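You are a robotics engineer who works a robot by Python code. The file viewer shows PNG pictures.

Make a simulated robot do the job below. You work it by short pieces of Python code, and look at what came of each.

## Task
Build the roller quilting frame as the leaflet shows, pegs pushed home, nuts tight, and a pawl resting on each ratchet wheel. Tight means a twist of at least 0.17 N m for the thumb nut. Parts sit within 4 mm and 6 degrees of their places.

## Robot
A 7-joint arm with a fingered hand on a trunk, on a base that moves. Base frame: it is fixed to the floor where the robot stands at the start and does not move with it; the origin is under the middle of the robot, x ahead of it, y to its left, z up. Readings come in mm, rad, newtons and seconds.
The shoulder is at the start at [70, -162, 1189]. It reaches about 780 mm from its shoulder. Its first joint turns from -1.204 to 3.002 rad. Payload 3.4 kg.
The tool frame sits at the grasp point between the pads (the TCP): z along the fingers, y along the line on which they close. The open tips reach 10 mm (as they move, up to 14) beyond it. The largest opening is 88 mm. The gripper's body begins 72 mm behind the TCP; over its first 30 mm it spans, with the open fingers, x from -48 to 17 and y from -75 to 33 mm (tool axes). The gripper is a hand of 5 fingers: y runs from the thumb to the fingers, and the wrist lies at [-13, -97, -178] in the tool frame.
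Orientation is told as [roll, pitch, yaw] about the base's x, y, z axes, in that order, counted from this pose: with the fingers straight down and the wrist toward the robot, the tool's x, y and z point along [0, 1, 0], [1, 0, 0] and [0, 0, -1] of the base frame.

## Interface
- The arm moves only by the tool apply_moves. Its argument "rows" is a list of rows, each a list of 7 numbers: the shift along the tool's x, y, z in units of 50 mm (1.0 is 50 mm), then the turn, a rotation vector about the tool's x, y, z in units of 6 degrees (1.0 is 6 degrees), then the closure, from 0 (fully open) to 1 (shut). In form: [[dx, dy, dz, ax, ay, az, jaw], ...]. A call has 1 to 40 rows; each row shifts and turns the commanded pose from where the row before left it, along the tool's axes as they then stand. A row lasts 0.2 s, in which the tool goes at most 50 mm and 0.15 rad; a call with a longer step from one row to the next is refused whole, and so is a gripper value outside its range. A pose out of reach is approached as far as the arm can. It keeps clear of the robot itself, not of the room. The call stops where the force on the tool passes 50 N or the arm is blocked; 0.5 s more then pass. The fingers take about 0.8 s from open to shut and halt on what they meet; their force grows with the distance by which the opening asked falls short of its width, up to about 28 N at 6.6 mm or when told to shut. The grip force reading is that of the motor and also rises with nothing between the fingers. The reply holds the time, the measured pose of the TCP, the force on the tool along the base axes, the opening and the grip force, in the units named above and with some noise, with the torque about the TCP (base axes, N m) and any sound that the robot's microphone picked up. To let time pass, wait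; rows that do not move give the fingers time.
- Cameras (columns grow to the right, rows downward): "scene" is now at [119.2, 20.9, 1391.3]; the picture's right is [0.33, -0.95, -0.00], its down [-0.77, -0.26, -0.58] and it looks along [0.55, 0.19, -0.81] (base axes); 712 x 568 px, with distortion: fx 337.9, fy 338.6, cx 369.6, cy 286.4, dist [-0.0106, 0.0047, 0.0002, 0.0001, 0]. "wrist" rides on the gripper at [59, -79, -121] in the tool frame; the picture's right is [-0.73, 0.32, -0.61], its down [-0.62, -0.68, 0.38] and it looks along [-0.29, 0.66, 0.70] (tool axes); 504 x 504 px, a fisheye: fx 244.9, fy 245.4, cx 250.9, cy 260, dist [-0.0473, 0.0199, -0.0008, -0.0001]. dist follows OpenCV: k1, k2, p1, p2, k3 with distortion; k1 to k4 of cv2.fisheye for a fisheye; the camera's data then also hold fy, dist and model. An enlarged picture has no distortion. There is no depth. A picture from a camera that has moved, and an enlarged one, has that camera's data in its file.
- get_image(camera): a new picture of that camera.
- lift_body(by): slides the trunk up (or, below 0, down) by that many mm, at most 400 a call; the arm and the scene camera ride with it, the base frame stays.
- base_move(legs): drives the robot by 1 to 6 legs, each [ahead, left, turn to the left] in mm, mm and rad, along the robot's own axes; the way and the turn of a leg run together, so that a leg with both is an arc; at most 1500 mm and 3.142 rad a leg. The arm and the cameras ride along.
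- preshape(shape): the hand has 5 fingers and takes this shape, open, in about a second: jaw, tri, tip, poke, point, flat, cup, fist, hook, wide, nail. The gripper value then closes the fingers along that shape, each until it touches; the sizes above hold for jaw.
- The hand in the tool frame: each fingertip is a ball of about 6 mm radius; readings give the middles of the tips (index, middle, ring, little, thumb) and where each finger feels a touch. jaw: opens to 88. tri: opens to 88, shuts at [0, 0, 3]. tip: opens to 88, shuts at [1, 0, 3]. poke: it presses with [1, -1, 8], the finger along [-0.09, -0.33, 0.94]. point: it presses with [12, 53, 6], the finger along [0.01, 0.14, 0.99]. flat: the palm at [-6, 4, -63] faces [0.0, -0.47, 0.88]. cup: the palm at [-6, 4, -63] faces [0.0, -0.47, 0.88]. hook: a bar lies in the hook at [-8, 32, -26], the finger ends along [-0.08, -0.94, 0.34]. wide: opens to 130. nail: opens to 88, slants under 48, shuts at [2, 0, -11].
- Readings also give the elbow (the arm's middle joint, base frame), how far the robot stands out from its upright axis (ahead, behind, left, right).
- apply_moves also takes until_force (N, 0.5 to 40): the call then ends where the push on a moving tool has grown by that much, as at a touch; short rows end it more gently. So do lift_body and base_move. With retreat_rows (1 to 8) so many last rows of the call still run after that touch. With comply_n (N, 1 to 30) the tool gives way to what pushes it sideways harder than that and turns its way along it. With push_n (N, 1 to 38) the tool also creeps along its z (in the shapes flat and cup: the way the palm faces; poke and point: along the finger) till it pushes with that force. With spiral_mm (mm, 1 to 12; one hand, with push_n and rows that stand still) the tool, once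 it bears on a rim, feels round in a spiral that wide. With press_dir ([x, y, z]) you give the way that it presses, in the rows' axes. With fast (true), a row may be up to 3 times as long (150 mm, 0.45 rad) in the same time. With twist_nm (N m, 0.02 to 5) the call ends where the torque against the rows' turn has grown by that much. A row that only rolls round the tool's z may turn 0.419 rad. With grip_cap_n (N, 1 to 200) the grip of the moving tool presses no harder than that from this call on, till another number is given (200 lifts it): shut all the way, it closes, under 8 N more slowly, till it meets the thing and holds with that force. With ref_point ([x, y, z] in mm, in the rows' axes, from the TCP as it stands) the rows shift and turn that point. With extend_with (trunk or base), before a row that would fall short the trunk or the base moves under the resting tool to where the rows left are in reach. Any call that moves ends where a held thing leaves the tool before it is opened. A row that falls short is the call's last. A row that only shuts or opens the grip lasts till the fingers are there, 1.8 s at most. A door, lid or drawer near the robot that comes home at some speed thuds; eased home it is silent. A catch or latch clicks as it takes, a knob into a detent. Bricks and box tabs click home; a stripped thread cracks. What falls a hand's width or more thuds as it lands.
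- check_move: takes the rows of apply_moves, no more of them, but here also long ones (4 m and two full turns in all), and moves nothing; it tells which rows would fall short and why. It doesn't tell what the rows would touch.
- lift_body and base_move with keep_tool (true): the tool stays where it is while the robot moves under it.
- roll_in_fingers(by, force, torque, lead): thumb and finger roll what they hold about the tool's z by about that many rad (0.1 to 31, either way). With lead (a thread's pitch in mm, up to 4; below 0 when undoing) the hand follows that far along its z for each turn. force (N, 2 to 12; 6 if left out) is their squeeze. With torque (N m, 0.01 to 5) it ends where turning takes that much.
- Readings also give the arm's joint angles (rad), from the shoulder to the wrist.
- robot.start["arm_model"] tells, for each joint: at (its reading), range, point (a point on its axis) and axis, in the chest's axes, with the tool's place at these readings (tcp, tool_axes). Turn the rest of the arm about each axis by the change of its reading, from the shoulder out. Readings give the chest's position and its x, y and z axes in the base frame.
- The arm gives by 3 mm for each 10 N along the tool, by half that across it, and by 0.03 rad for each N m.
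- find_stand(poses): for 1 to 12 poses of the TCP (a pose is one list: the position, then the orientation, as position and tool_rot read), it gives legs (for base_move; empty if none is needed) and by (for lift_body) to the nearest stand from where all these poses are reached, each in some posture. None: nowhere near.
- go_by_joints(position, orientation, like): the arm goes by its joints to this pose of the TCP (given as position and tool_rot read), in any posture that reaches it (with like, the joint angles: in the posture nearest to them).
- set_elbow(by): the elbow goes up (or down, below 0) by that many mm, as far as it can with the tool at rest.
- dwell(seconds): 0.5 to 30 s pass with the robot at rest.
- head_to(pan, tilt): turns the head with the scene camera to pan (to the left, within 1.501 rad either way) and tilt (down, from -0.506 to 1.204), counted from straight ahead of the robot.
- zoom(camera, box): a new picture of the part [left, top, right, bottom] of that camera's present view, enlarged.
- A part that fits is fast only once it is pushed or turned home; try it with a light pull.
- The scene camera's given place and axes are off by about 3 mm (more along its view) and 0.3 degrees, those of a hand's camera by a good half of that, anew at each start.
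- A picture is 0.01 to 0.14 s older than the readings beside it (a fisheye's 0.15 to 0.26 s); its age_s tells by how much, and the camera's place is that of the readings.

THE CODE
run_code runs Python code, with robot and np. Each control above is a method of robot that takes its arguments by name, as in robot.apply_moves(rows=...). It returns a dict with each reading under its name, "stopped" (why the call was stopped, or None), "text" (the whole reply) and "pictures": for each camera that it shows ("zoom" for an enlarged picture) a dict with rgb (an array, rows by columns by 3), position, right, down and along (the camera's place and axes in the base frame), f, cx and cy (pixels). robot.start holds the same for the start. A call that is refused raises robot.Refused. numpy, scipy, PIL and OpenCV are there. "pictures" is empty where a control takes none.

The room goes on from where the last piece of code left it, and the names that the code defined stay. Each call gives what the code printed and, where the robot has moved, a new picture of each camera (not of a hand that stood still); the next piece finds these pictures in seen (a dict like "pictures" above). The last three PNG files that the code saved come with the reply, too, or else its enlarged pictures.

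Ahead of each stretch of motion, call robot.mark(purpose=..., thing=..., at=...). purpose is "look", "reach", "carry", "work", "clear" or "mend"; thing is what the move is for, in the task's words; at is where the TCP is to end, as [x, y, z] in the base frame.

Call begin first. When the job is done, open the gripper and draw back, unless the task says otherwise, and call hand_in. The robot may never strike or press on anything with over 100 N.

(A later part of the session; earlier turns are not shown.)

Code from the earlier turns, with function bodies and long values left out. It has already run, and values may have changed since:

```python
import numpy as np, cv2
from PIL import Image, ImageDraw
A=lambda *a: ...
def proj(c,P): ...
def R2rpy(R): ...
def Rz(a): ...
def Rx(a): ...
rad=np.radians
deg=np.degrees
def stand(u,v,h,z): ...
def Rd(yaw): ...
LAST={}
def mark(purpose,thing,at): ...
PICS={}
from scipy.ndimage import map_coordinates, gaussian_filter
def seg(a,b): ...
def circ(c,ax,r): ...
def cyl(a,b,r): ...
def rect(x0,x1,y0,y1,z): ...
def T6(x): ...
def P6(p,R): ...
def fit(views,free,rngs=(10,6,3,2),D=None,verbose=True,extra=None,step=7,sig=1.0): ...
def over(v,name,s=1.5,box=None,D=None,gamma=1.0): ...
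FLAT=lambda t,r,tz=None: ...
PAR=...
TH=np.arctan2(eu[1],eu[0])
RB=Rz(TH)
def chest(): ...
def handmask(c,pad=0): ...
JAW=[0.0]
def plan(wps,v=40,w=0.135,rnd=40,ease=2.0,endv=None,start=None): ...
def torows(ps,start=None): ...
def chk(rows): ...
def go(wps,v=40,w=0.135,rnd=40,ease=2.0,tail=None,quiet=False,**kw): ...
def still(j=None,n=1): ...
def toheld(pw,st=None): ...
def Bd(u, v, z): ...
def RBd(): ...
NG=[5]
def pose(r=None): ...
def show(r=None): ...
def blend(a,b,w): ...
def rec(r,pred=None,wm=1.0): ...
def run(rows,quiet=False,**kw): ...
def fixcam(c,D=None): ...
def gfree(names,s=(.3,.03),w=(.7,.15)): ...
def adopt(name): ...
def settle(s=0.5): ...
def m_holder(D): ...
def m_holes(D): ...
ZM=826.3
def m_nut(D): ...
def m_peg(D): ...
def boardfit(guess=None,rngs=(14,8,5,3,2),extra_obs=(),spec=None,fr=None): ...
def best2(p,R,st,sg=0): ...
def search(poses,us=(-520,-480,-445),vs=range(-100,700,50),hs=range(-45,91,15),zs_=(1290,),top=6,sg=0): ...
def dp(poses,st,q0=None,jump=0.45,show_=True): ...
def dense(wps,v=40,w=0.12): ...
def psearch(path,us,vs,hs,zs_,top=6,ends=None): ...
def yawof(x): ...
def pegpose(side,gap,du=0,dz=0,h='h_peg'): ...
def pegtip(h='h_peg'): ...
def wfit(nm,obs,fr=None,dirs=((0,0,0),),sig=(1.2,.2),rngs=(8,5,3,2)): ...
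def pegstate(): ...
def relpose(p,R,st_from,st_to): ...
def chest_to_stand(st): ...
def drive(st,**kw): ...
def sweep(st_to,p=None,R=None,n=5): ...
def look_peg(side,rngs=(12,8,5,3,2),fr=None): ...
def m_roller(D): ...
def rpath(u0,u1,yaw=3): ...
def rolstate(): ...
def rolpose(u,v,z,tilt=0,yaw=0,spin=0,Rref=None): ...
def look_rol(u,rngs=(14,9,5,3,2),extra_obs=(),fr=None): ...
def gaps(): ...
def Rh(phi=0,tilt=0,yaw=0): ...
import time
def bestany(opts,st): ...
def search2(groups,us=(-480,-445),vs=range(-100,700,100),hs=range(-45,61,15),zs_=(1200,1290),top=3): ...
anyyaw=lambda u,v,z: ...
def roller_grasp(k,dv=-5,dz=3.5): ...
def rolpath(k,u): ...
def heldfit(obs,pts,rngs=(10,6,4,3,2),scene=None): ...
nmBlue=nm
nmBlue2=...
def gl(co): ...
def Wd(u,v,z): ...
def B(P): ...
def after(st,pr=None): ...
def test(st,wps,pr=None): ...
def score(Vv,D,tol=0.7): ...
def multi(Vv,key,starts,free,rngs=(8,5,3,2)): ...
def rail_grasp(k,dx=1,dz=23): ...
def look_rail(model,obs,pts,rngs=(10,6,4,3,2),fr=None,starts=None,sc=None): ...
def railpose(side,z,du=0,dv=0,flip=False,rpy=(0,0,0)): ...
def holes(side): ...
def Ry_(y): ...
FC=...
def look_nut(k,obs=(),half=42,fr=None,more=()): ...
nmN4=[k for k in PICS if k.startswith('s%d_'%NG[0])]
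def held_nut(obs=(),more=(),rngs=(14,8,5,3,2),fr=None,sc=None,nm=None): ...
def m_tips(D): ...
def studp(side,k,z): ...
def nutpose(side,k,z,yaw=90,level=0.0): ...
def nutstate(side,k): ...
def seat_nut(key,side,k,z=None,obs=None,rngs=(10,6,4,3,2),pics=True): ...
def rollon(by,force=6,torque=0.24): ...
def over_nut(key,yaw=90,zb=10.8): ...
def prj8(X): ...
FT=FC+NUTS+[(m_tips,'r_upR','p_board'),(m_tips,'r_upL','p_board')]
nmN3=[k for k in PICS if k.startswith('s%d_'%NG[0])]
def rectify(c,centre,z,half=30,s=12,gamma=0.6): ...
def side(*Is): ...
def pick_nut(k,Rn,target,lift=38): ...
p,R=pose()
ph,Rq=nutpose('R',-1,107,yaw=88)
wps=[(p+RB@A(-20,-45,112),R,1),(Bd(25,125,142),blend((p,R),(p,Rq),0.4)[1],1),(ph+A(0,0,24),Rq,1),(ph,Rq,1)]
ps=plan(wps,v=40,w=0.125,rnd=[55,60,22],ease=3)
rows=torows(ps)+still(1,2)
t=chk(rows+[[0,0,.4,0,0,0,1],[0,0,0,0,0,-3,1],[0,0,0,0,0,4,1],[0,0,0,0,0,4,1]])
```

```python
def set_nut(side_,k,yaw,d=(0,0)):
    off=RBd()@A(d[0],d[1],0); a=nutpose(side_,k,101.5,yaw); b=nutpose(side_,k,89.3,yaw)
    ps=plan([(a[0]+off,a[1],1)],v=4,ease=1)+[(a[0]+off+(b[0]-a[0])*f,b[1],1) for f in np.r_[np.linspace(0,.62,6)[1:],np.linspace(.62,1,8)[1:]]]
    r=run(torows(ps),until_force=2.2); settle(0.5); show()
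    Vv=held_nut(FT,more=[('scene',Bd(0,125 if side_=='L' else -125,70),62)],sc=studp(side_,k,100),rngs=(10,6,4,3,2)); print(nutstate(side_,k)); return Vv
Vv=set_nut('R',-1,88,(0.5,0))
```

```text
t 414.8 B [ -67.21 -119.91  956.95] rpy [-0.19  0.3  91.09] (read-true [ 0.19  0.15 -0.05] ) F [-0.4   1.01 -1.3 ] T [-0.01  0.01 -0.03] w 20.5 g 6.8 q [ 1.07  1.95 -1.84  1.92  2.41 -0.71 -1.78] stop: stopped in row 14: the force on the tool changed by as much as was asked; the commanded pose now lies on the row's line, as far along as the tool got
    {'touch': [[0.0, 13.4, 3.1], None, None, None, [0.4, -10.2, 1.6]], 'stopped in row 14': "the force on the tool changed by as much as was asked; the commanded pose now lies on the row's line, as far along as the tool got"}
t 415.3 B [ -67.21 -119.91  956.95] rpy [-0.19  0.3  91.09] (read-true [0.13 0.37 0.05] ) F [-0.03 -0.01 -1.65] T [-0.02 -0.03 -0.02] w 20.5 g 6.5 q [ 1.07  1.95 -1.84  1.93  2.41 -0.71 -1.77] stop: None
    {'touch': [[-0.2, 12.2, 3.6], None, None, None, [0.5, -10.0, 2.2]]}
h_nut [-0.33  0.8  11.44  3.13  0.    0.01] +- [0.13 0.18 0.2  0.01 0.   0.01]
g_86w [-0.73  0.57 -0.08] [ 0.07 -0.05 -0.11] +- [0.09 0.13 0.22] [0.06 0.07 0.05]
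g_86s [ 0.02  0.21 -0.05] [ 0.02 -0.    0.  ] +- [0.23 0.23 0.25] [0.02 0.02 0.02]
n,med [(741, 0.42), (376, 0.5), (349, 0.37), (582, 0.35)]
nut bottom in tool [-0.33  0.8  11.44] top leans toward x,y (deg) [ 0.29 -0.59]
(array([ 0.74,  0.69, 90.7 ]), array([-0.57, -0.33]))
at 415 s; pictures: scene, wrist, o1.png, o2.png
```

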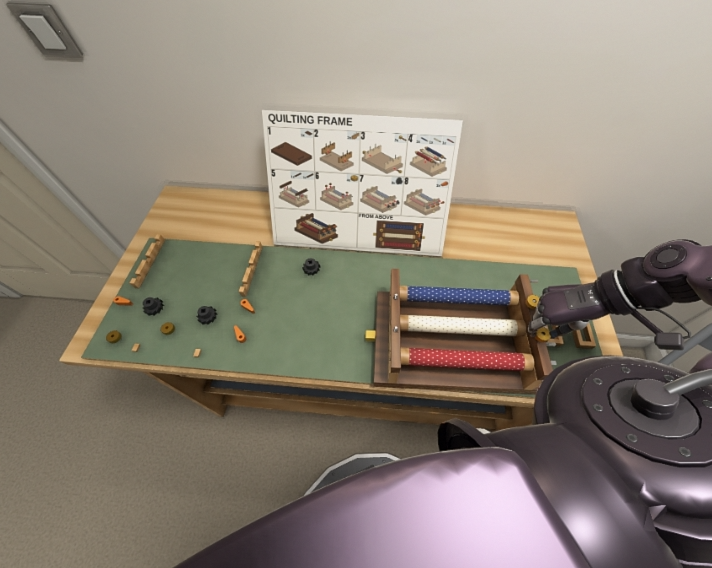

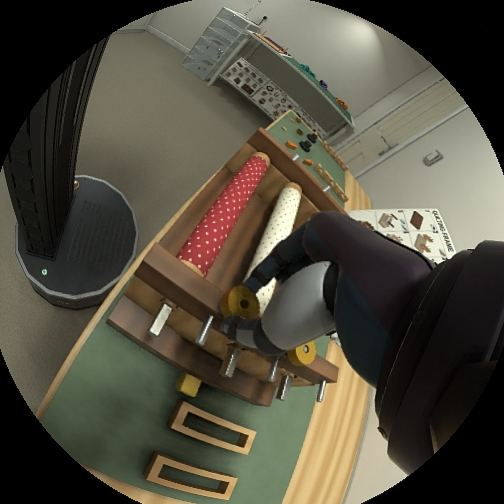

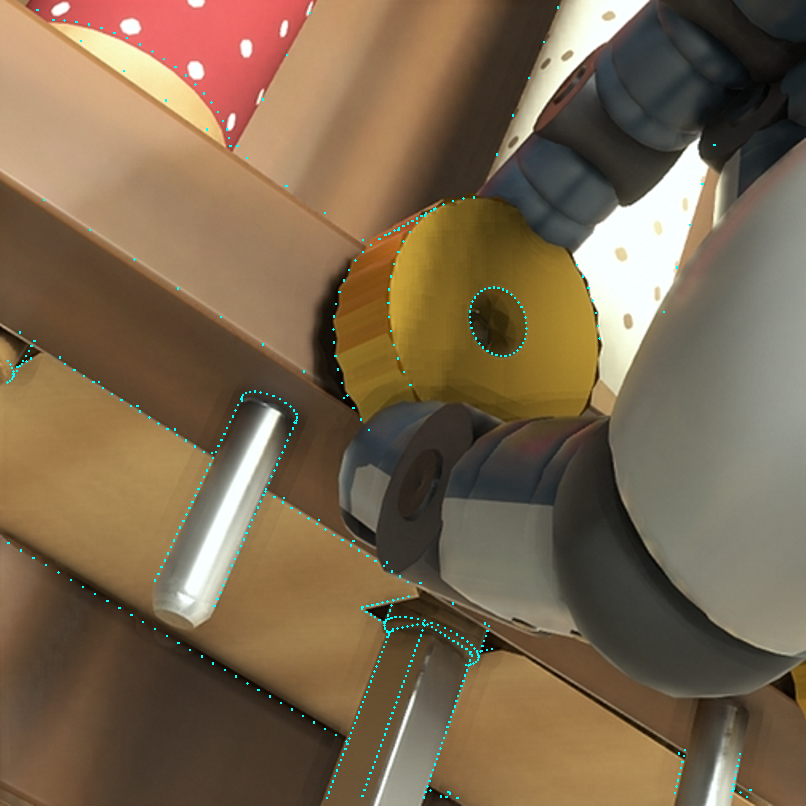

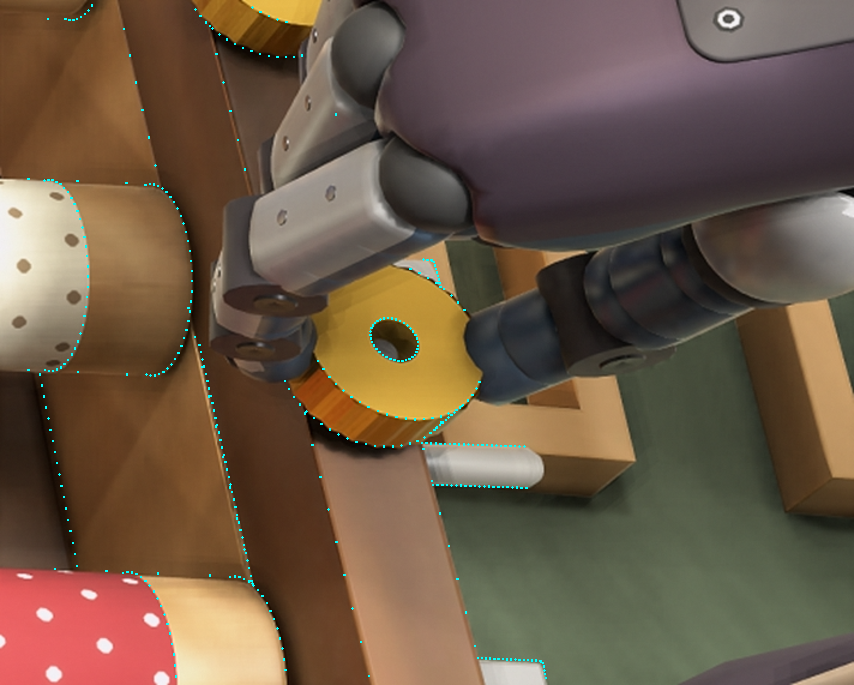

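```python
mark('work','thumb nut',studp('R',-1,98.5))
p,R=pose(); r=run(torows([(p+RBd()@A(0.2,0.4,-1.2),R,1)]),quiet=True)
r=robot.roll_in_fingers(by=19.5,force=6,torque=0.07,lead=1.0); rec(r); show(); print(LAST['fingertips'])
Vv=seat_nut('r_nRn','R',-1,z=88.2)
```

```text
t 483.9 B [ -66.81 -118.36  952.37] rpy [ 0.06 -0.22 60.11] (read-true [ 0.12  0.17 -0.27] ) F [0.03 0.38 0.34] T [0.   0.01 0.02] w 27.2 g 0.1 q [ 1.04  2.04 -1.94  2.08  2.46 -0.28 -1.46] stop: the twist at the wrist rose to the torque asked for
    {'fingers rolled': 19.042, 'strokes': 28}
[[0.3, 19.8, 4.4], [-7.4, -2.1, -40.3], [-20.9, -5.0, -46.9], [-30.4, -7.0, -53.6], [-1.1, -21.6, 2.3]]
r_nRn [ -32.66 -124.21   88.2 ] [-0.28  0.29  0.  ] gap to rail top 2.13 | rail [  -0.12 -124.17   58.33] 0.58 | board [-42.33   6.95 854.52] 3.1
nut bottom in tool [ 0.74 -1.08  9.49]
at 484 s; pictures: scene, wrist, o1.png, o2.png
```

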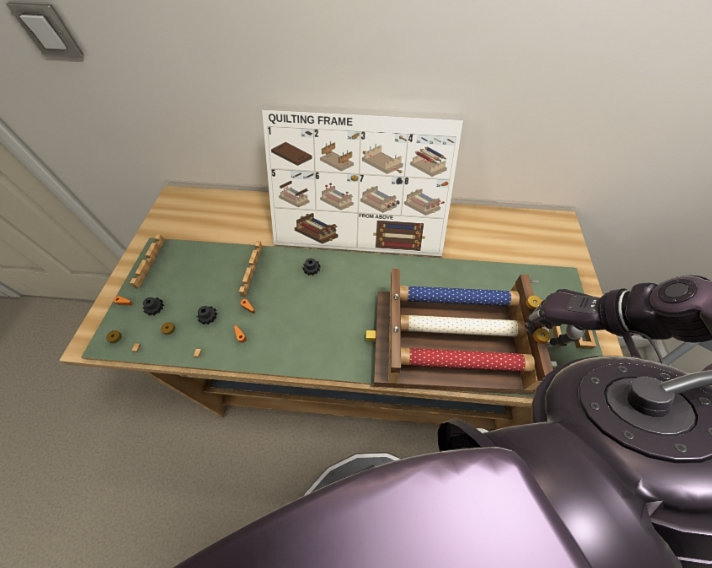

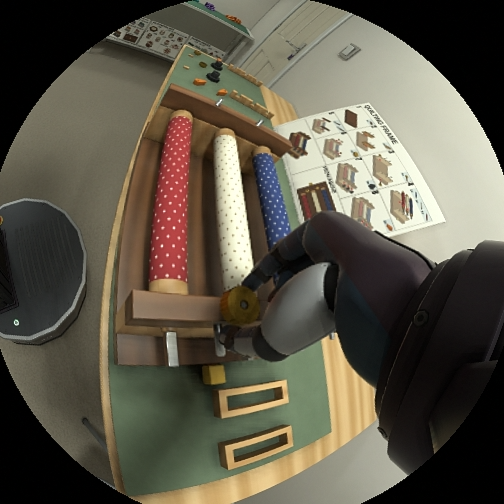

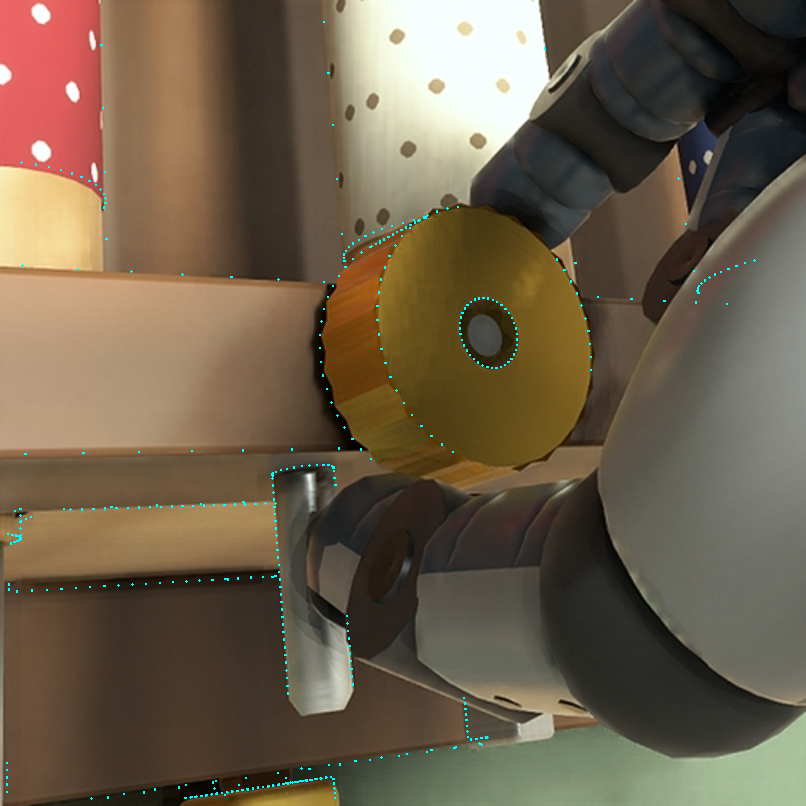

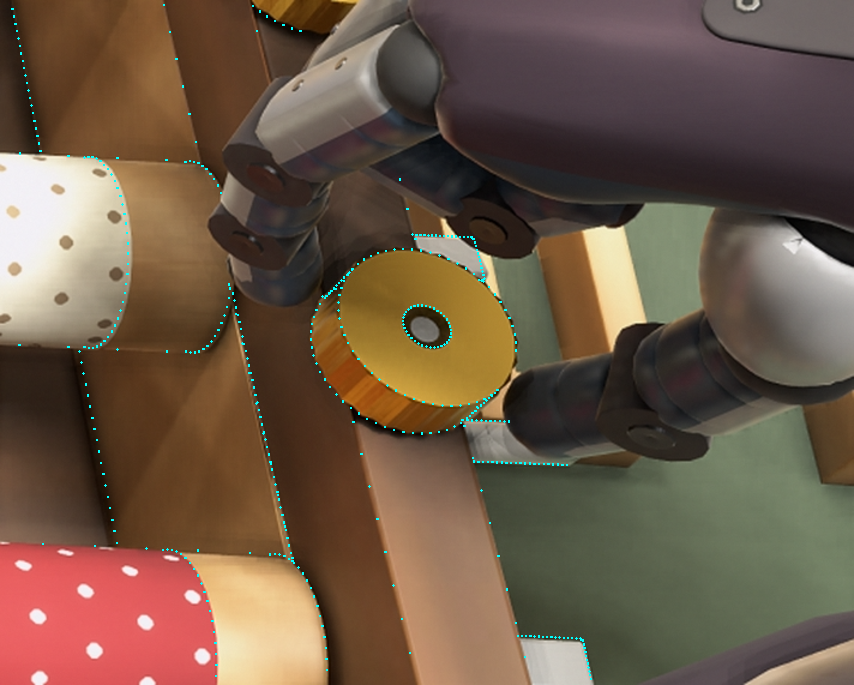

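```python
def tighten(key,yaw0=112,tw=0.24,maxdeg=60):
    pt,Rt=over_nut(key,yaw0,zb=10.4); JAW[0]=0.62
    rows=torows(plan([(pt,Rt,0.6)],v=4,w=0.2))+still(0.6,1)
    rows=[r_ for r_ in rows]
    t=chk(rows+[[0,0,0,0,0,maxdeg/6,1]])
    if not t.startswith('every row'): print(t[:300]); return
    r=run(rows+still(1,1),grip_cap_n=200); print(LAST['fingertips'])
    if r['stopped']: return
    y0=deg(R2rpy(pose()[1])[2]); T0_=LAST['wrist_torque'][2]
    r=run([[0,0,0,0,0,0.5,1]]*int(maxdeg/3),twist_nm=tw); print(LAST['fingertips'])
    print('turned',round(y0-deg(R2rpy(pose()[1])[2]),1),'deg; Tz',LAST['wrist_torque'][2],'before',T0_)
    return r
rows=torows(plan([over_nut('r_nRn',112,zb=10.4)+(0.6,)],v=4,w=0.2)); print(np.abs(A(rows)).max(0))
def tighten(key,yaw0=112,tw=0.24,maxdeg=60):
    pt,Rt=over_nut(key,yaw0,zb=10.4); JAW[0]=0.62
    rows=torows(plan([(pt,Rt,0.6)],v=4,w=0.14))+still(0.6,1)
    t=chk(rows+[[0,0,0,0,0,maxdeg/6,1]])
    if not t.startswith('every row'): print(t[:300]); return
    r=run(rows+still(1,1),grip_cap_n=200); print(LAST['fingertips'])
    if r['stopped']: return
    y0=deg(R2rpy(pose()[1])[2]); T0_=LAST['wrist_torque'][2]
    r=run([[0,0,0,0,0,0.5,1]]*int(maxdeg/3),twist_nm=tw); print(LAST['fingertips'])
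    print('turned',round(y0-deg(R2rpy(pose()[1])[2]),1),'deg; Tz',LAST['wrist_torque'][2],'before',T0_)
    return r
r=tighten('r_nRn')
```

```text
[0.   0.   0.   0.01 0.   1.69 0.98]
t 487.8 B [ -67.95 -117.96  952.78] rpy [ -0.07  -0.13 114.96] (read-true [ 0.54  0.24 -0.28] ) F [-0.3   0.29  0.04] T [0.01 0.01 0.05] w 15.9 g 28.0 q [ 1.16  1.84 -1.85  1.82  2.3  -1.   -1.98] stop: None
    {'touch': [[-0.7, 12.1, 3.1], None, None, None, [0.5, -11.0, 1.6]]}
[[0.5, 13.6, 3.0], [-7.1, -3.2, -45.3], [-20.2, -5.5, -50.7], [-30.0, -5.0, -55.8], [0.0, -15.1, 2.0]]
t 491.2 B [ -66.99 -117.73  952.49] rpy [ 0.18 -0.23 88.34] (read-true [0.14 0.19 0.01] ) F [1.27 2.08 0.6 ] T [0.04 0.04 0.28] w 15.4 g 27.7 q [ 1.15  1.96 -1.91  1.92  2.39 -0.7  -1.74] stop: stopped in row 10: the torque grew by the amount asked; the commanded pose is now the measured one
    {'touch': [[-0.4, 11.5, 2.9], None, None, None, [-0.9, -11.6, 2.6]], 'stopped in row 10': 'the torque grew by the amount asked; the commanded pose is now the measured one'}
[[1.9, 14.5, 2.5], [-6.6, -1.4, -50.3], [-21.7, -3.3, -55.0], [-30.7, -5.2, -59.5], [-3.1, -14.7, 1.4]]
turned 26.6 deg; Tz 0.28 before 0.05
at 491 s; pictures: scene, wrist
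```

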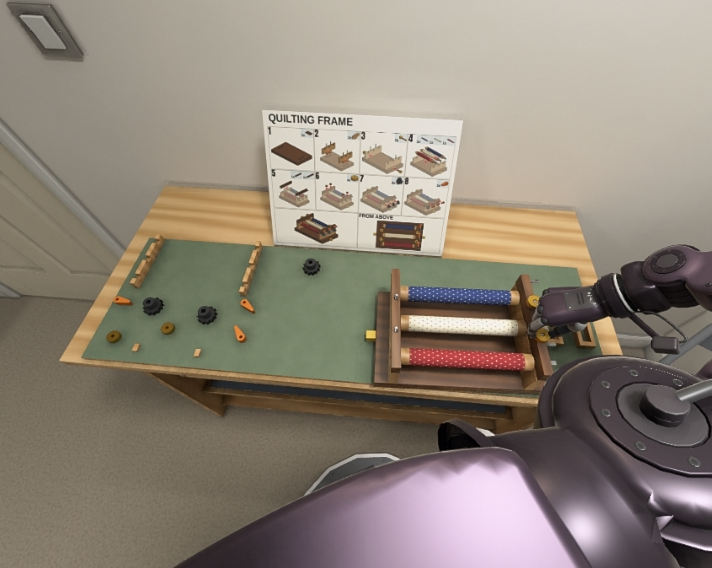

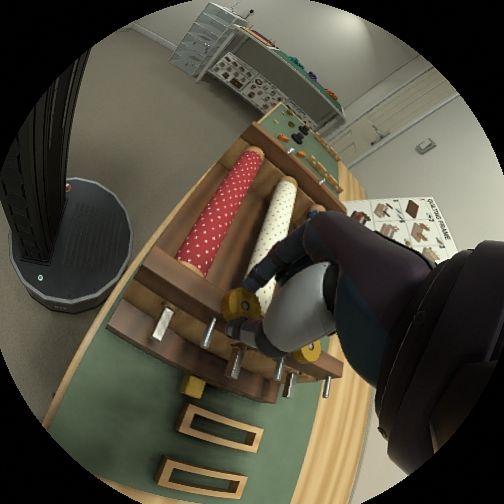

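```python
p,R=pose(); mark('clear','thumb nut',p+A(0,0,45))
rows=still(0.52,1); JAW[0]=0.52
rows+=torows(plan([(p+A(0,0,24),R,0.52),(p+RB@A(0,12,48),R,0.52)],v=22,rnd=12)); JAW[0]=1
r=run(rows)
NUTS=[(m_nut,k,'p_board') for k in('r_nRf','r_nRn')]; FT=FC+NUTS+[(m_tips,'r_upR','p_board'),(m_tips,'r_upL','p_board')]
zc=chest()[3]
def nutpath(y2,y1):
    return [(Wd(-75,608,930),Rd(y2)),(Wd(-75,608,839),Rd(y2)),(Wd(-70,560,990),Rd(y2)),(studp('L',-1,130),Ry_(88)),(studp('L',-1,98),Ry_(88)),(studp('L',-1,98),Ry_(55)),(studp('L',-1,98),Ry_(112)),(studp('L',-1,140),Ry_(85)),(Wd(-100,660,950),Rd(y1)),(Wd(-105,712,839),Rd(y1)),(Wd(-100,660,990),Rd(y1)),(studp('L',1,130),Ry_(88)),(studp('L',1,98),Ry_(88)),(studp('L',1,98),Ry_(55)),(studp('L',1,98),Ry_(112))]
path=dense(nutpath(75,85),v=70,w=.2)
res=psearch(path,(-560,-520,-480,-450),range(250,500,50),(15,30,45),(zc,),top=8,ends=[(Wd(-105,712,839),Rd(85)),(studp('L',-1,98),Ry_(112))])
```

```text
t 493.7 B [ -67.21 -105.96 1000.39] rpy [ 0.17 -0.19 88.21] (read-true [-0.91 -0.87 -0.29] ) F [ 0.71 -0.05  0.7 ] T [-0.02  0.    0.01] w 42.2 g 0.0 q [ 1.09  2.05 -1.72  2.04  2.33 -0.77 -1.57] stop: None
   (0.21, (-450, 350, 15, 1281.2), array([ 1.3,  0.2, -1.8,  1.7,  0.8, -0.8,  0.7]), array([ 1. ,  1.3, -1.4,  1.6,  2.1, -1.2, -1.7]))
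   (0.18, (-480, 300, 30, 1281.2), array([ 1.3,  0.4, -1.8,  1.6,  0.8, -0.7,  0.8]), array([-0.3,  1.5, -0.1,  1.6,  2.2, -1.1, -1.7]))
   (0.16, (-480, 350, 15, 1281.2), array([ 1.2,  0.2, -1.7,  1.6,  0.9, -0.8,  0.5]), array([ 1.6,  1.2, -2.2,  1.5,  2.4, -1.1, -1.9]))
   (0.11, (-520, 250, 45, 1281.2), array([ 1.3,  0.6, -1.8,  1.5,  0.9, -0.7,  0.7]), array([-0.9,  1.2,  0.6,  1.6,  2. , -1.3, -1.6]))
   (0.11, (-450, 300, 30, 1281.2), array([ 1.4,  0.3, -1.9,  1.7,  0.7, -0.7,  1. ]), array([-0.8,  1.4,  0.4,  1.8,  2. , -1.2, -1.6]))
   (0.09, (-480, 350, 30, 1281.2), array([ 1.3,  0.5, -1.8,  1.8,  0.8, -0.7,  0.8]), array([-0.8,  1.4,  0.4,  1.5,  2.2, -1.2, -1.8]))
   (0.07, (-520, 350, 30, 1281.2), array([ 1.3,  0.5, -1.8,  1.6,  0.9, -0.7,  0.7]), array([ 0.1,  1.4, -0.4,  1.3,  2.2, -1.3, -1.9]))
   (0.06, (-560, 300, 45, 1281.2), array([ 1.3,  0.7, -1.7,  1.5,  1. , -0.6,  0.5]), array([-1. ,  1.4,  0.6,  1.3,  2.3, -1.3, -1.9]))
at 494 s; pictures: scene, wrist
```

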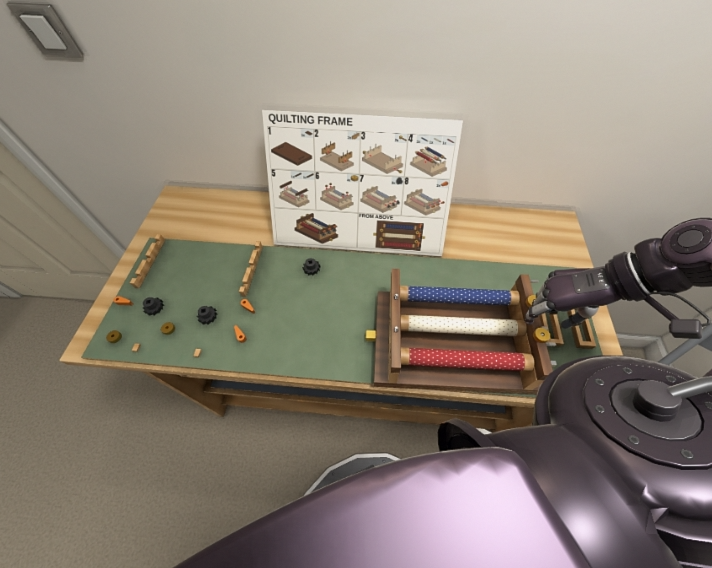

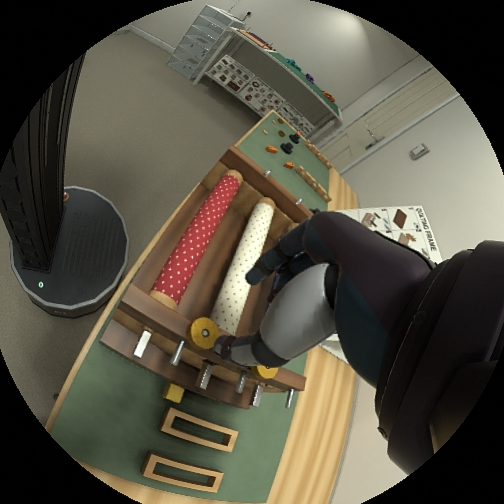

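```python
W=[(Wd(-75,300,1000),Rd(80))]+nutpath(75,85)+[(studp('L',1,140),Ry_(85)),(Wd(-28,662,950),Rd(70)),(Wd(-28,662,849),Rd(70))]
out_=[]
for c_ in [(-480,300,30),(-450,350,15),(-480,330,25),(-470,320,20),(-500,280,35),(-450,300,30),(-460,280,30),(-480,270,35)]:
    st=stand(*c_,zc); out_.append('%s %s %s'%(c_,B(after(st)[0]).round(0),test(st,W)[:170].split('\nfingertips')[0]))
print('\n'.join(out_))
```

```text
(-480, 300, 30) [ -96.   72. 1000.] every row is in reach
(-450, 350, 15) [-138.   30. 1000.] every row is in reach
(-480, 330, 25) [-117.   70. 1000.] every row is in reach
(-470, 320, 20) [-131.   29. 1000.] every row is in reach
(-500, 280, 35) [ -98.   86. 1000.] every row is in reach
(-450, 300, 30) [ -66.   72. 1000.] every row is in reach
(-460, 280, 30) [ -76.   52. 1000.] every row is in reach
(-480, 270, 35) [ -78.   76. 1000.] every row is in reach
at 494 s; pictures: scene, wrist
```

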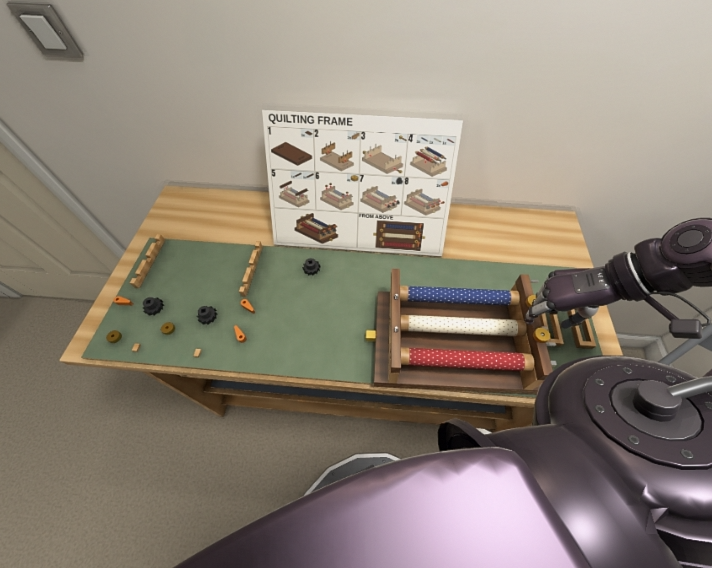

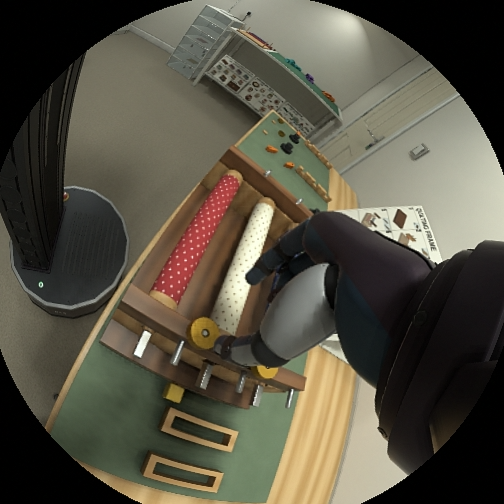

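```python
st=stand(-475,300,30,zc); pn=PAR['p_n2'][:3]; Rn=Rd(78)
mark('reach','thumb nut',pn+A(0,0,11)); r=drive(st)
if not r['stopped']:
    p,R=pose()
    ps=plan([(Wd(-85,300,995),Rd(82),0.52),(pn+RB@A(0,-45,115),Rn,0.52),(pn+A(0,0,52),Rn,0.52)],v=42,rnd=[80,50]); rows=torows(ps)+still(0.52,2)
    t=chk(rows+[[0,0,0.84,0,0,0,.6]]); print(len(rows),t[:200])
    if t.startswith('every row'):
        r=run(rows)
        Vv=look_nut('p_n2',[],fr={'p_n2':[.6,.6,.3,0,0,0]},more=[('wrist',Wd(-28,662,838),40),('scene',Wd(-30,600,836),50),('wrist',Wd(-35,537,838),45),('wrist',Wd(-22,735,832),36),('scene',Wd(-50,720,832),36),('scene',Wd(-40,460,832),36)])
        nmN2=[k for k in PICS if k.startswith('s%d_'%NG[0])]
```

```text
t 495.6 B [ -91.64   69.96 1001.26] rpy [ 0.06 -0.06 87.63] (read-true [-0.39  0.46 -0.66] ) F [ 0.06 -0.22  0.9 ] T [-0.02  0.01  0.02] w 42.2 g 0.0 q [ 1.09  2.05 -1.72  2.04  2.33 -0.77 -1.56] stop: None
stand [-474.92  298.83 1281.6 ] 30.0
18 every row is in reach
fingertips at the last pose, as now bent (base frame): [[392.0, 685.0, 832.0], [399.0, 655.0, 876.0], [413.0, 652.0, 882.0], [423.0, 651.0, 888.0], [393.0, 630.0, 834.0]]
t 499.9 B [-75.55 607.41 879.22] rpy [ 0.11  0.13 78.01] (read-true [-0.31 -0.5  -0.92] ) F [-0.17 -0.07  0.15] T [ 0.    0.01 -0.04] w 42.2 g 0.1 q [ 0.89  0.32 -1.38  1.46  0.73 -0.84  0.36] stop: None
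p_n2 [-75.55 607.01 828.04] rpy [0. 0. 0.] +- [0.52 0.52 0.29] [0. 0. 0.]
g_88w [0.14 1.93 0.67] [ 0.02 -0.    0.  ] +- [0.54 0.57 0.63] [0.12 0.12 0.12]
g_88s [0. 0. 0.] [0. 0. 0.] +- [0.3 0.3 0.3] [0.03 0.03 0.03]
n,med [(42, 0.44), (84, 0.78)]
tcp [-75.01 609.26 879.89] nut in tool [-0.03 -2.21 51.85]
at 500 s; pictures: scene, wrist, o1.png, o2.png
```

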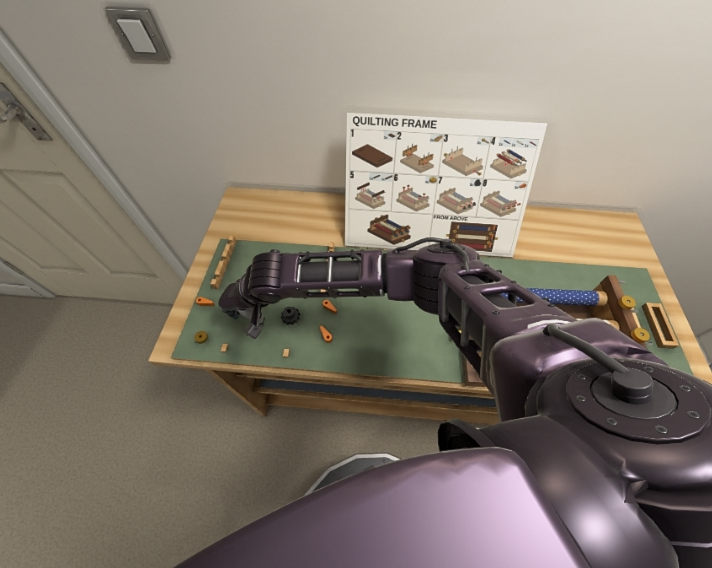

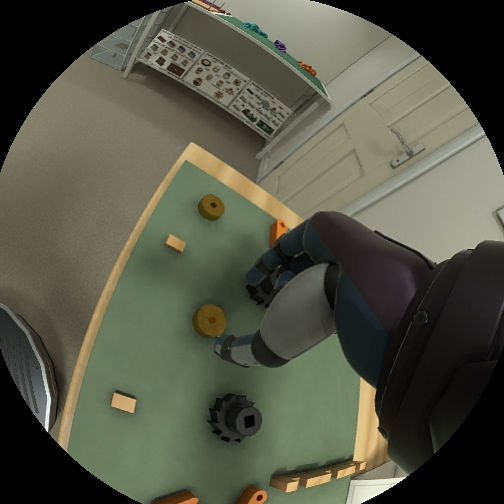

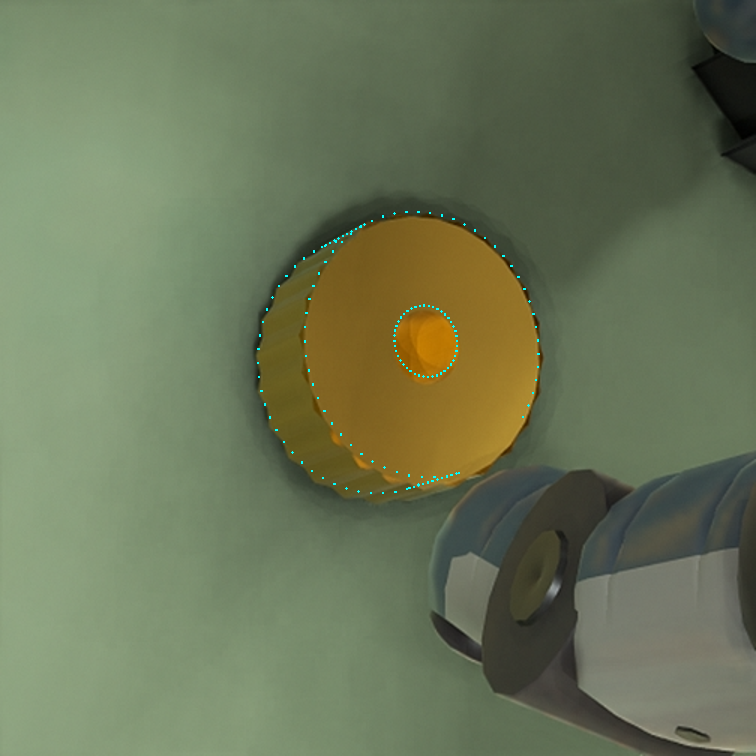

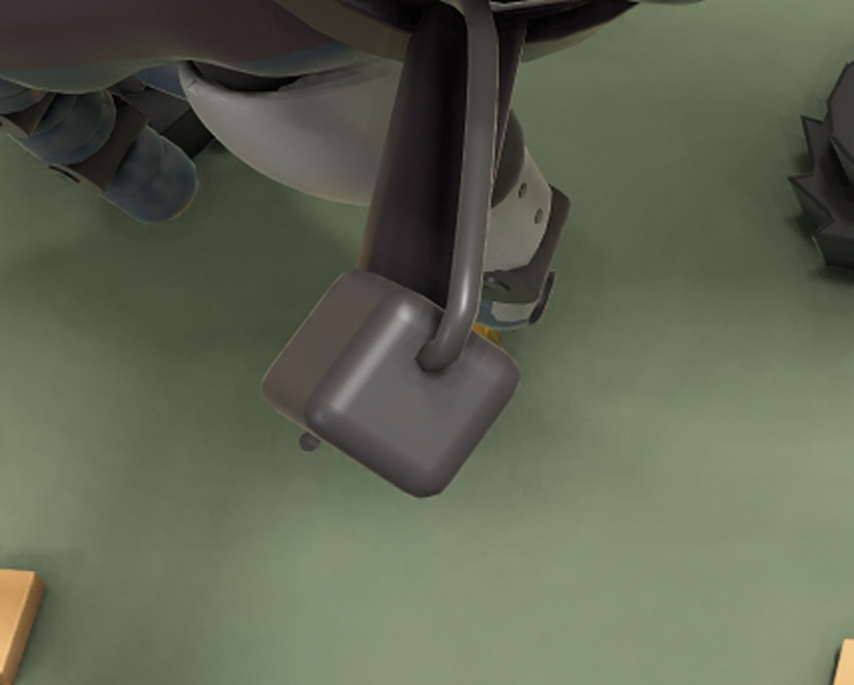

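```python
def m_wheel(D):  # origin: middle of the toothed face; z toward the hub; x along a flat of the hole
    Rt,Rr,ht,Rh_,H,s,pt,pr,ph=D['wheel']; E=[]; P=lambda r,a,z:(r*np.cos(a),r*np.sin(a),z); d=np.pi/6
    for k in range(12):
        a=pt+k*d; b=pr+k*d
        for z in (0,ht): E+=[seg(P(Rt,a,z),P(Rr,b,z)),seg(P(Rr,b,z),P(Rt,a+SGN[0]*d,z))]
        E+=[seg(P(Rt,a,0),P(Rt,a,ht))]
        c=ph+k*d; E+=[seg(P(Rh_,c,H),P(Rh_,c+d,H))]
    E+=[cyl((0,0,ht),(0,0,H),Rh_*0.985)]
    E+=rect(-s/2,s/2,-s/2,s/2,H)
    S=[('y',A(0,0,0),A(0,0,ht),Rr+0.8),('y',A(0,0,0),A(0,0,H),Rh_*0.97)]
    for k in range(12):
        a=pt+k*d+SGN[0]*-0.0; c_=A(P(Rr+0.9,a-SGN[0]*0.12,0)); S.append(('y',c_,c_+A(0,0,ht),2.0))
    return E,S
def m_pawl(D):  # origin: middle of the eye on the lower face; x toward the tip
    Re,Rp_,L,h,rh=D['pawl']; al=np.arcsin((Re-Rp_)/L); E=[circ((0,0,h),(0,0,1),rh)]
    an=np.linspace(np.pi/2-al,3*np.pi/2+al,9); an2=np.linspace(-np.pi/2+al,np.pi/2-al,4)
    pts=[(Re*np.cos(a),Re*np.sin(a)) for a in an]+[(L+Rp_*np.cos(a),Rp_*np.sin(a)) for a in an2]
    for z in (0,h): E+=[seg((*pts[i],z),(*pts[(i+1)%len(pts)],z)) for i in range(len(pts))]
    E+=[cyl((0,0,0),(0,0,h),Re*0.99),cyl((L,0,0),(L,0,h),Rp_*0.95)]
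    return E,[('y',A(L*f,0,0),A(L*f,0,h),(Re+(Rp_-Re)*f)*0.97) for f in np.linspace(0,1,12)]
SGN=[-1]
# w3 from the rectified views: hole turned 16 deg, centre (115,335.6)
PAR['wheel']=A(21.,17.,10.,12.1,24.,9.0,0.,rad(-3),rad(-15))
PAR['p_w3']=P6(Wd(115.0,335.7,ZM),Rz(TH+rad(16)))
PAR['pawl']=A(8.,3.,28.5,10.,3.4)
cw=PICS[nmN3[3]]; cc=fixcam(cw)
side(rectify(cw,(115,335.7),ZM+10,s=15)).save('x1.png')
over((cw,[(m_wheel,'p_w3')]),'x2',s=2,gamma=.6)
```

```text
at 500 s; pictures: x1.png, x2.png
```

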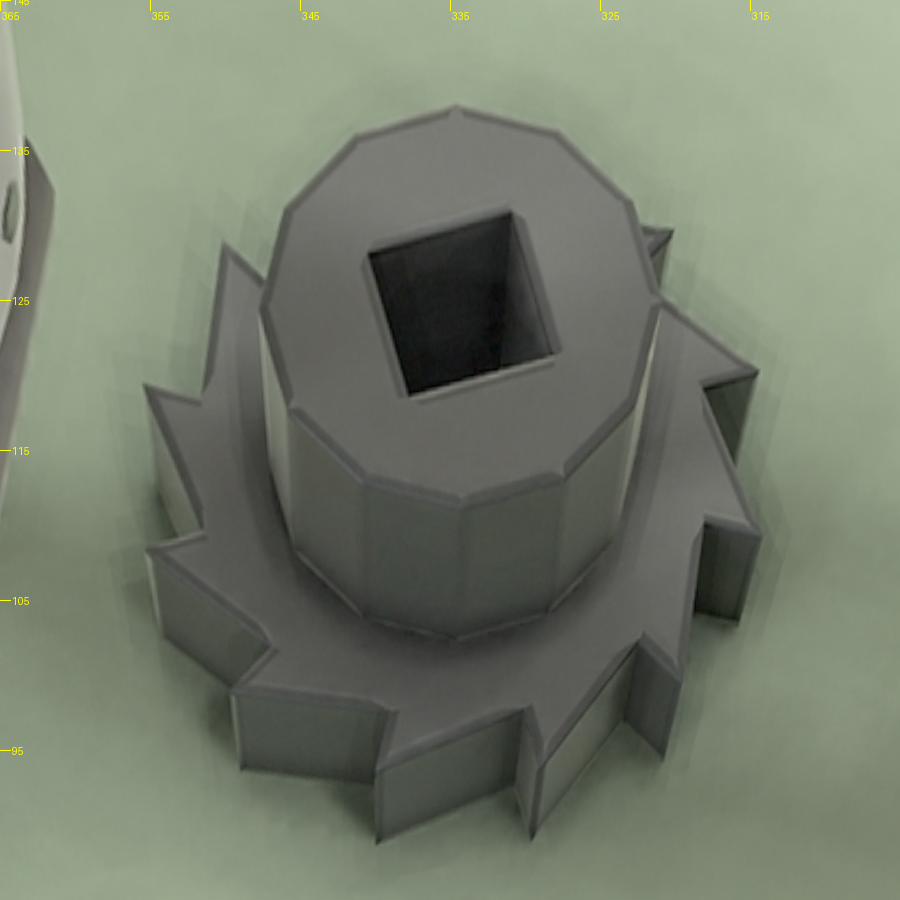

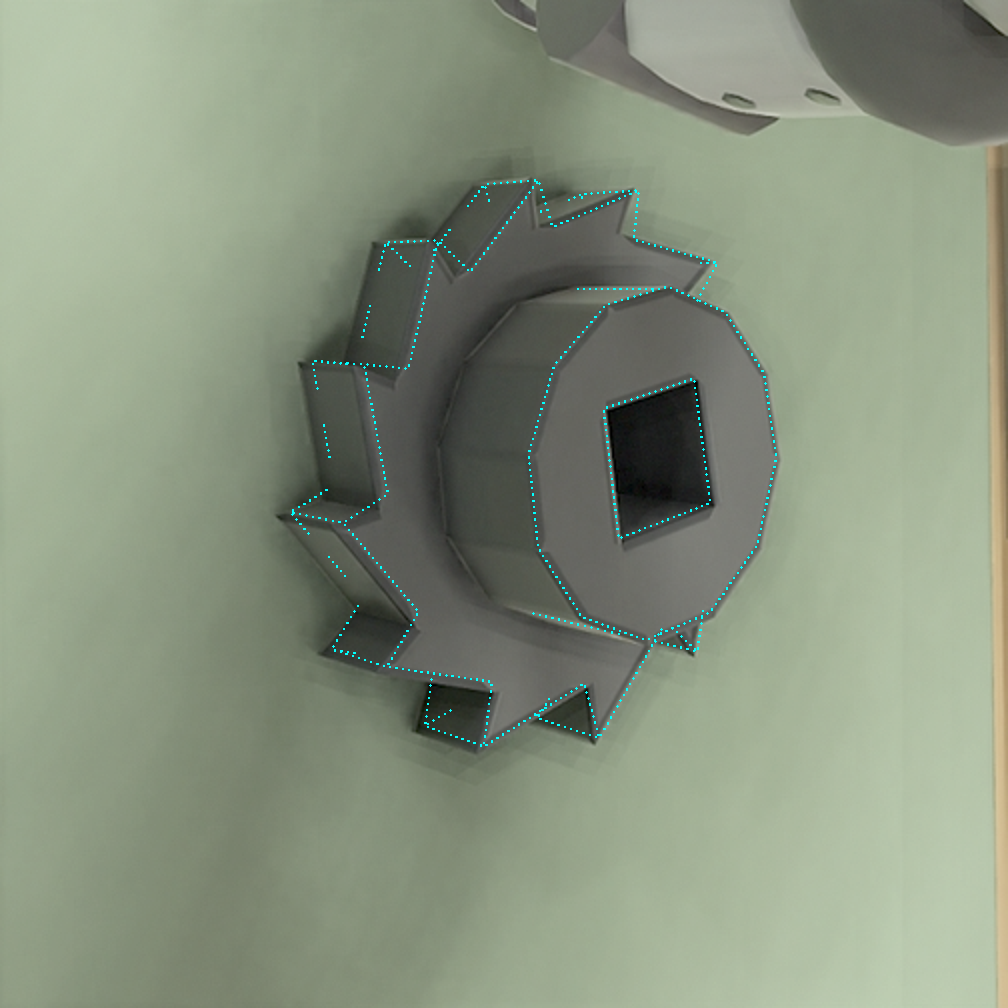

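```python
Vw=[(PICS[k],[(m_wheel,'p_w3')]) for k in (nmN3[3],nmN4[3],nmN3[4],nmN4[4])]
for v in Vw: handmask(v[0],0)
fit(Vw,{'p_w3':FLAT(1,2,.1),'wheel':[.5,.5,1,.5,1,.5,rad(2),rad(3),rad(2)]},rngs=(8,5,3,2),step=5)
print(deg(PAR['wheel'][6:])); over(Vw[1],'o1',s=1.8,gamma=.6)
side(rectify(PICS[nmBlue2[1]],(-28,662),ZM+24,s=8),rectify(PICS[nmBlue2[2]],(-35,537),ZM+24,s=8)).save('x1.png')
side(rectify(PICS[nmBlue2[5]],(-30,735),ZM+10,s=7),rectify(PICS[nmN3[5]],(-10,455),ZM+10,s=7),rectify(PICS[nmN3[6]],(-70,455),ZM+10,s=7)).save('x2.png')
```

```text
p_w3 [113.23 335.87 826.4 ] rpy [ 0.    0.   16.23] +- [0.03 0.03 0.07] [0.   0.   0.77]
wheel [20.88 17.   10.97 12.02 25.96  8.77 -0.   -0.02 -0.26] +- [0.04 0.05 0.08 0.03 0.08 0.09 0.01 0.01 0.02]
n,med [(341, 0.49), (421, 0.34), (288, 0.58), (288, 0.77)]
[ -0.09  -0.9  -14.9 ]
at 500 s; pictures: o1.png, x1.png, x2.png
```

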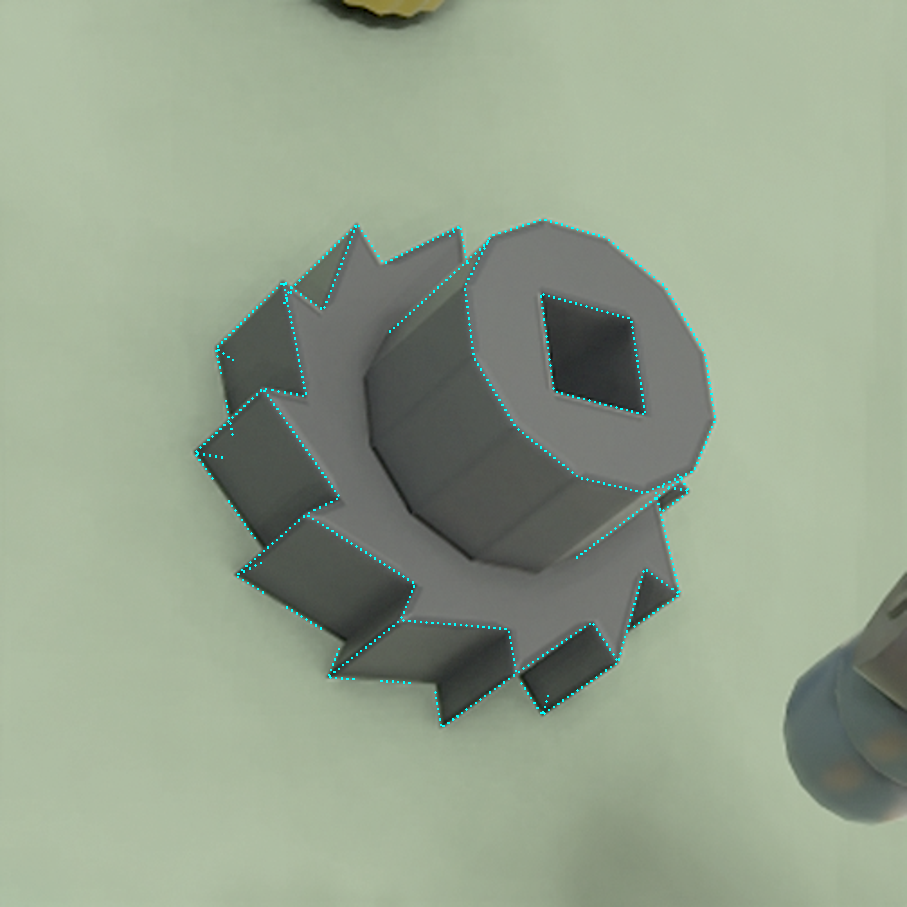

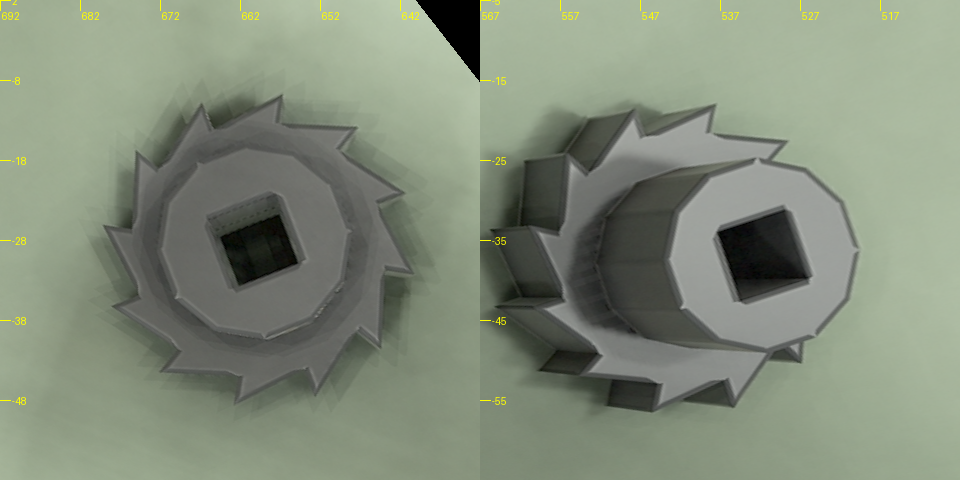

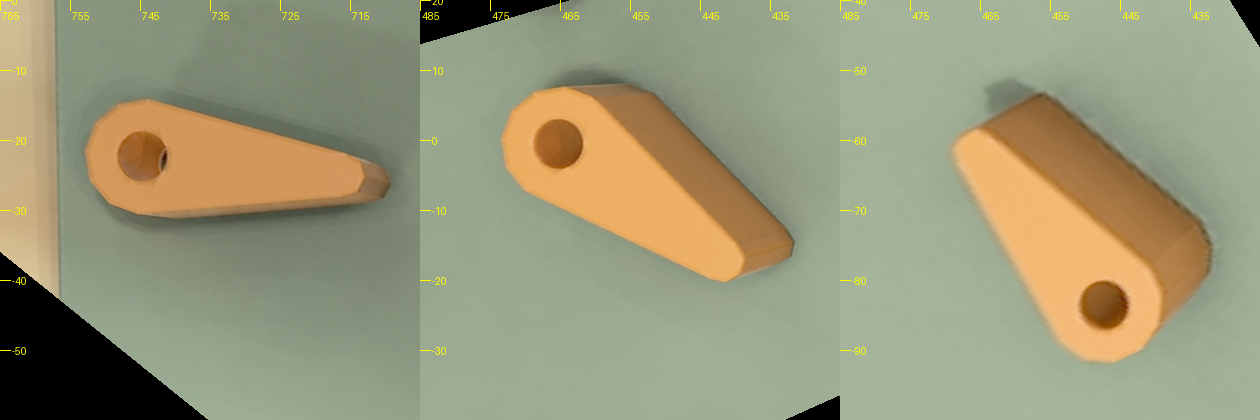

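```python
PAR['wheel'][6:]=rad(A(0,-0.9,-15)); PAR['p_w3'][5]=TH+rad(16.15)
PAR['p_w1']=P6(Wd(-28.3,660.3,ZM),Rz(TH+rad(18))); PAR['p_w2']=P6(Wd(-37,534.5,ZM),Rz(TH+rad(19)))
PAR['p_a1']=P6(Wd(-22.3,744.7,ZM),Rz(TH+rad(-96))); PAR['p_a2']=P6(Wd(-0.6,464.5,ZM),Rz(TH+rad(-124.5))); PAR['p_a3']=P6(Wd(-83.2,446.5,ZM),Rz(TH+rad(40.5)))
PAR['pawl'][3]=10.5
LOOSE=[(m_wheel,'p_w1'),(m_wheel,'p_w2'),(m_wheel,'p_w3'),(m_pawl,'p_a1'),(m_pawl,'p_a2'),(m_pawl,'p_a3'),(m_nut,'p_n2'),(m_nut,'p_n1')]
names=nmBlue2[1:]+nmN3[5:]+[nmN2[0],nmN2[1]]+nmN2[3:]+[nmBlue[1]]
Vl=[(PICS[k],LOOSE) for k in names]
fr={k:FLAT(1.5,3,.1) for k in('p_w1','p_w2','p_a1','p_a2','p_a3')}; fr.update({'p_n2':[1,1,.2,0,0,0],'p_n1':[1,1,.2,0,0,0],'pawl':[.3,.3,1,1,.3]}); fr.update(gfree(names,w=(1,.12)))
t0=time.time(); fit(Vl,fr,rngs=(16,10,6,4,3,2),step=7); print(time.time()-t0)
adopt(nmN2[0]); print('nut in tool',toheld(PAR['p_n2'])[:3])
over((PICS[nmN2[1]],LOOSE),'o1',s=1.4); over((PICS[nmN2[5]],LOOSE),'o2',s=1.4,gamma=.6); over((PICS[nmN3[5]],LOOSE),'o3',s=1.4)
```

```text
p_w1 [-27.49 661.49 826.31] rpy [ 0.    0.   21.35] +- [0.25 0.25 0.08] [0.   0.   0.16]
p_w2 [-36.   535.58 826.26] rpy [ 0.    0.   18.56] +- [0.24 0.23 0.07] [0.   0.   0.11]
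p_a1 [-21.84 744.03 826.26] rpy [  0.     0.   -95.17] +- [0.26 0.29 0.09] [0.   0.   0.17]
p_a2 [  0.   461.92 826.31] rpy [   0.      0.   -125.41] +- [0.25 0.24 0.08] [0.   0.   0.17]
p_a3 [-80.8  444.22 826.33] rpy [ 0.    0.   40.13] +- [0.24 0.23 0.08] [0.  0.  0.2]
p_n2 [-76.09 605.67 828.22] rpy [0. 0. 0.] +- [0.24 0.25 0.11] [0. 0. 0.]
p_n1 [-106.12  710.11  828.19] rpy [0. 0. 0.] +- [0.25 0.28 0.16] [0. 0. 0.]
pawl [ 8.    2.95 28.32 12.72  3.42] +- [0.03 0.05 0.11 0.08 0.05]
g_57w [ 0.59  1.66 -1.67] [-0.06 -0.    0.02] +- [0.25 0.27 0.17] [0.06 0.08 0.03]
g_83w [ 0.36  1.02 -0.58] [ 0.09 -0.08  0.  ] +- [0.27 0.29 0.34] [0.06 0.08 0.04]
g_83s [-0.07 -0.11 -0.1 ] [-0.02  0.01 -0.  ] +- [0.26 0.26 0.28] [0.02 0.02 0.03]
g_88w [ 0.23  1.74 -0.78] [ 0.05 -0.02 -0.  ] +- [0.26 0.24 0.16] [0.06 0.1  0.05]
g_88s [-0.07 -0.03  0.05] [ 0.  0. -0.] +- [0.25 0.25 0.26] [0.02 0.02 0.02]
g_55s [-0.14  0.16 -0.05] [0.02 0.02 0.01] +- [0.26 0.25 0.28] [0.02 0.02 0.03]
n,med [(256, 0.33), (218, 0.43), (204, 0.21), (219, 0.2), (215, 0.37), (144, 0.42), (173, 0.25), (229, 0.29), (360, 0.4), (301, 0.19), (122, 0.45), (121, 0.59), (86, 0.4), (128, 0.27), (220, 0.58), (52, 0.27), (172, 0.29), (283, 0.26), (274, 0.23)]
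99.94261384010315
nut in tool [ 0.32 -3.48 50.23]
at 500 s; pictures: o1.png, o2.png, o3.png
```

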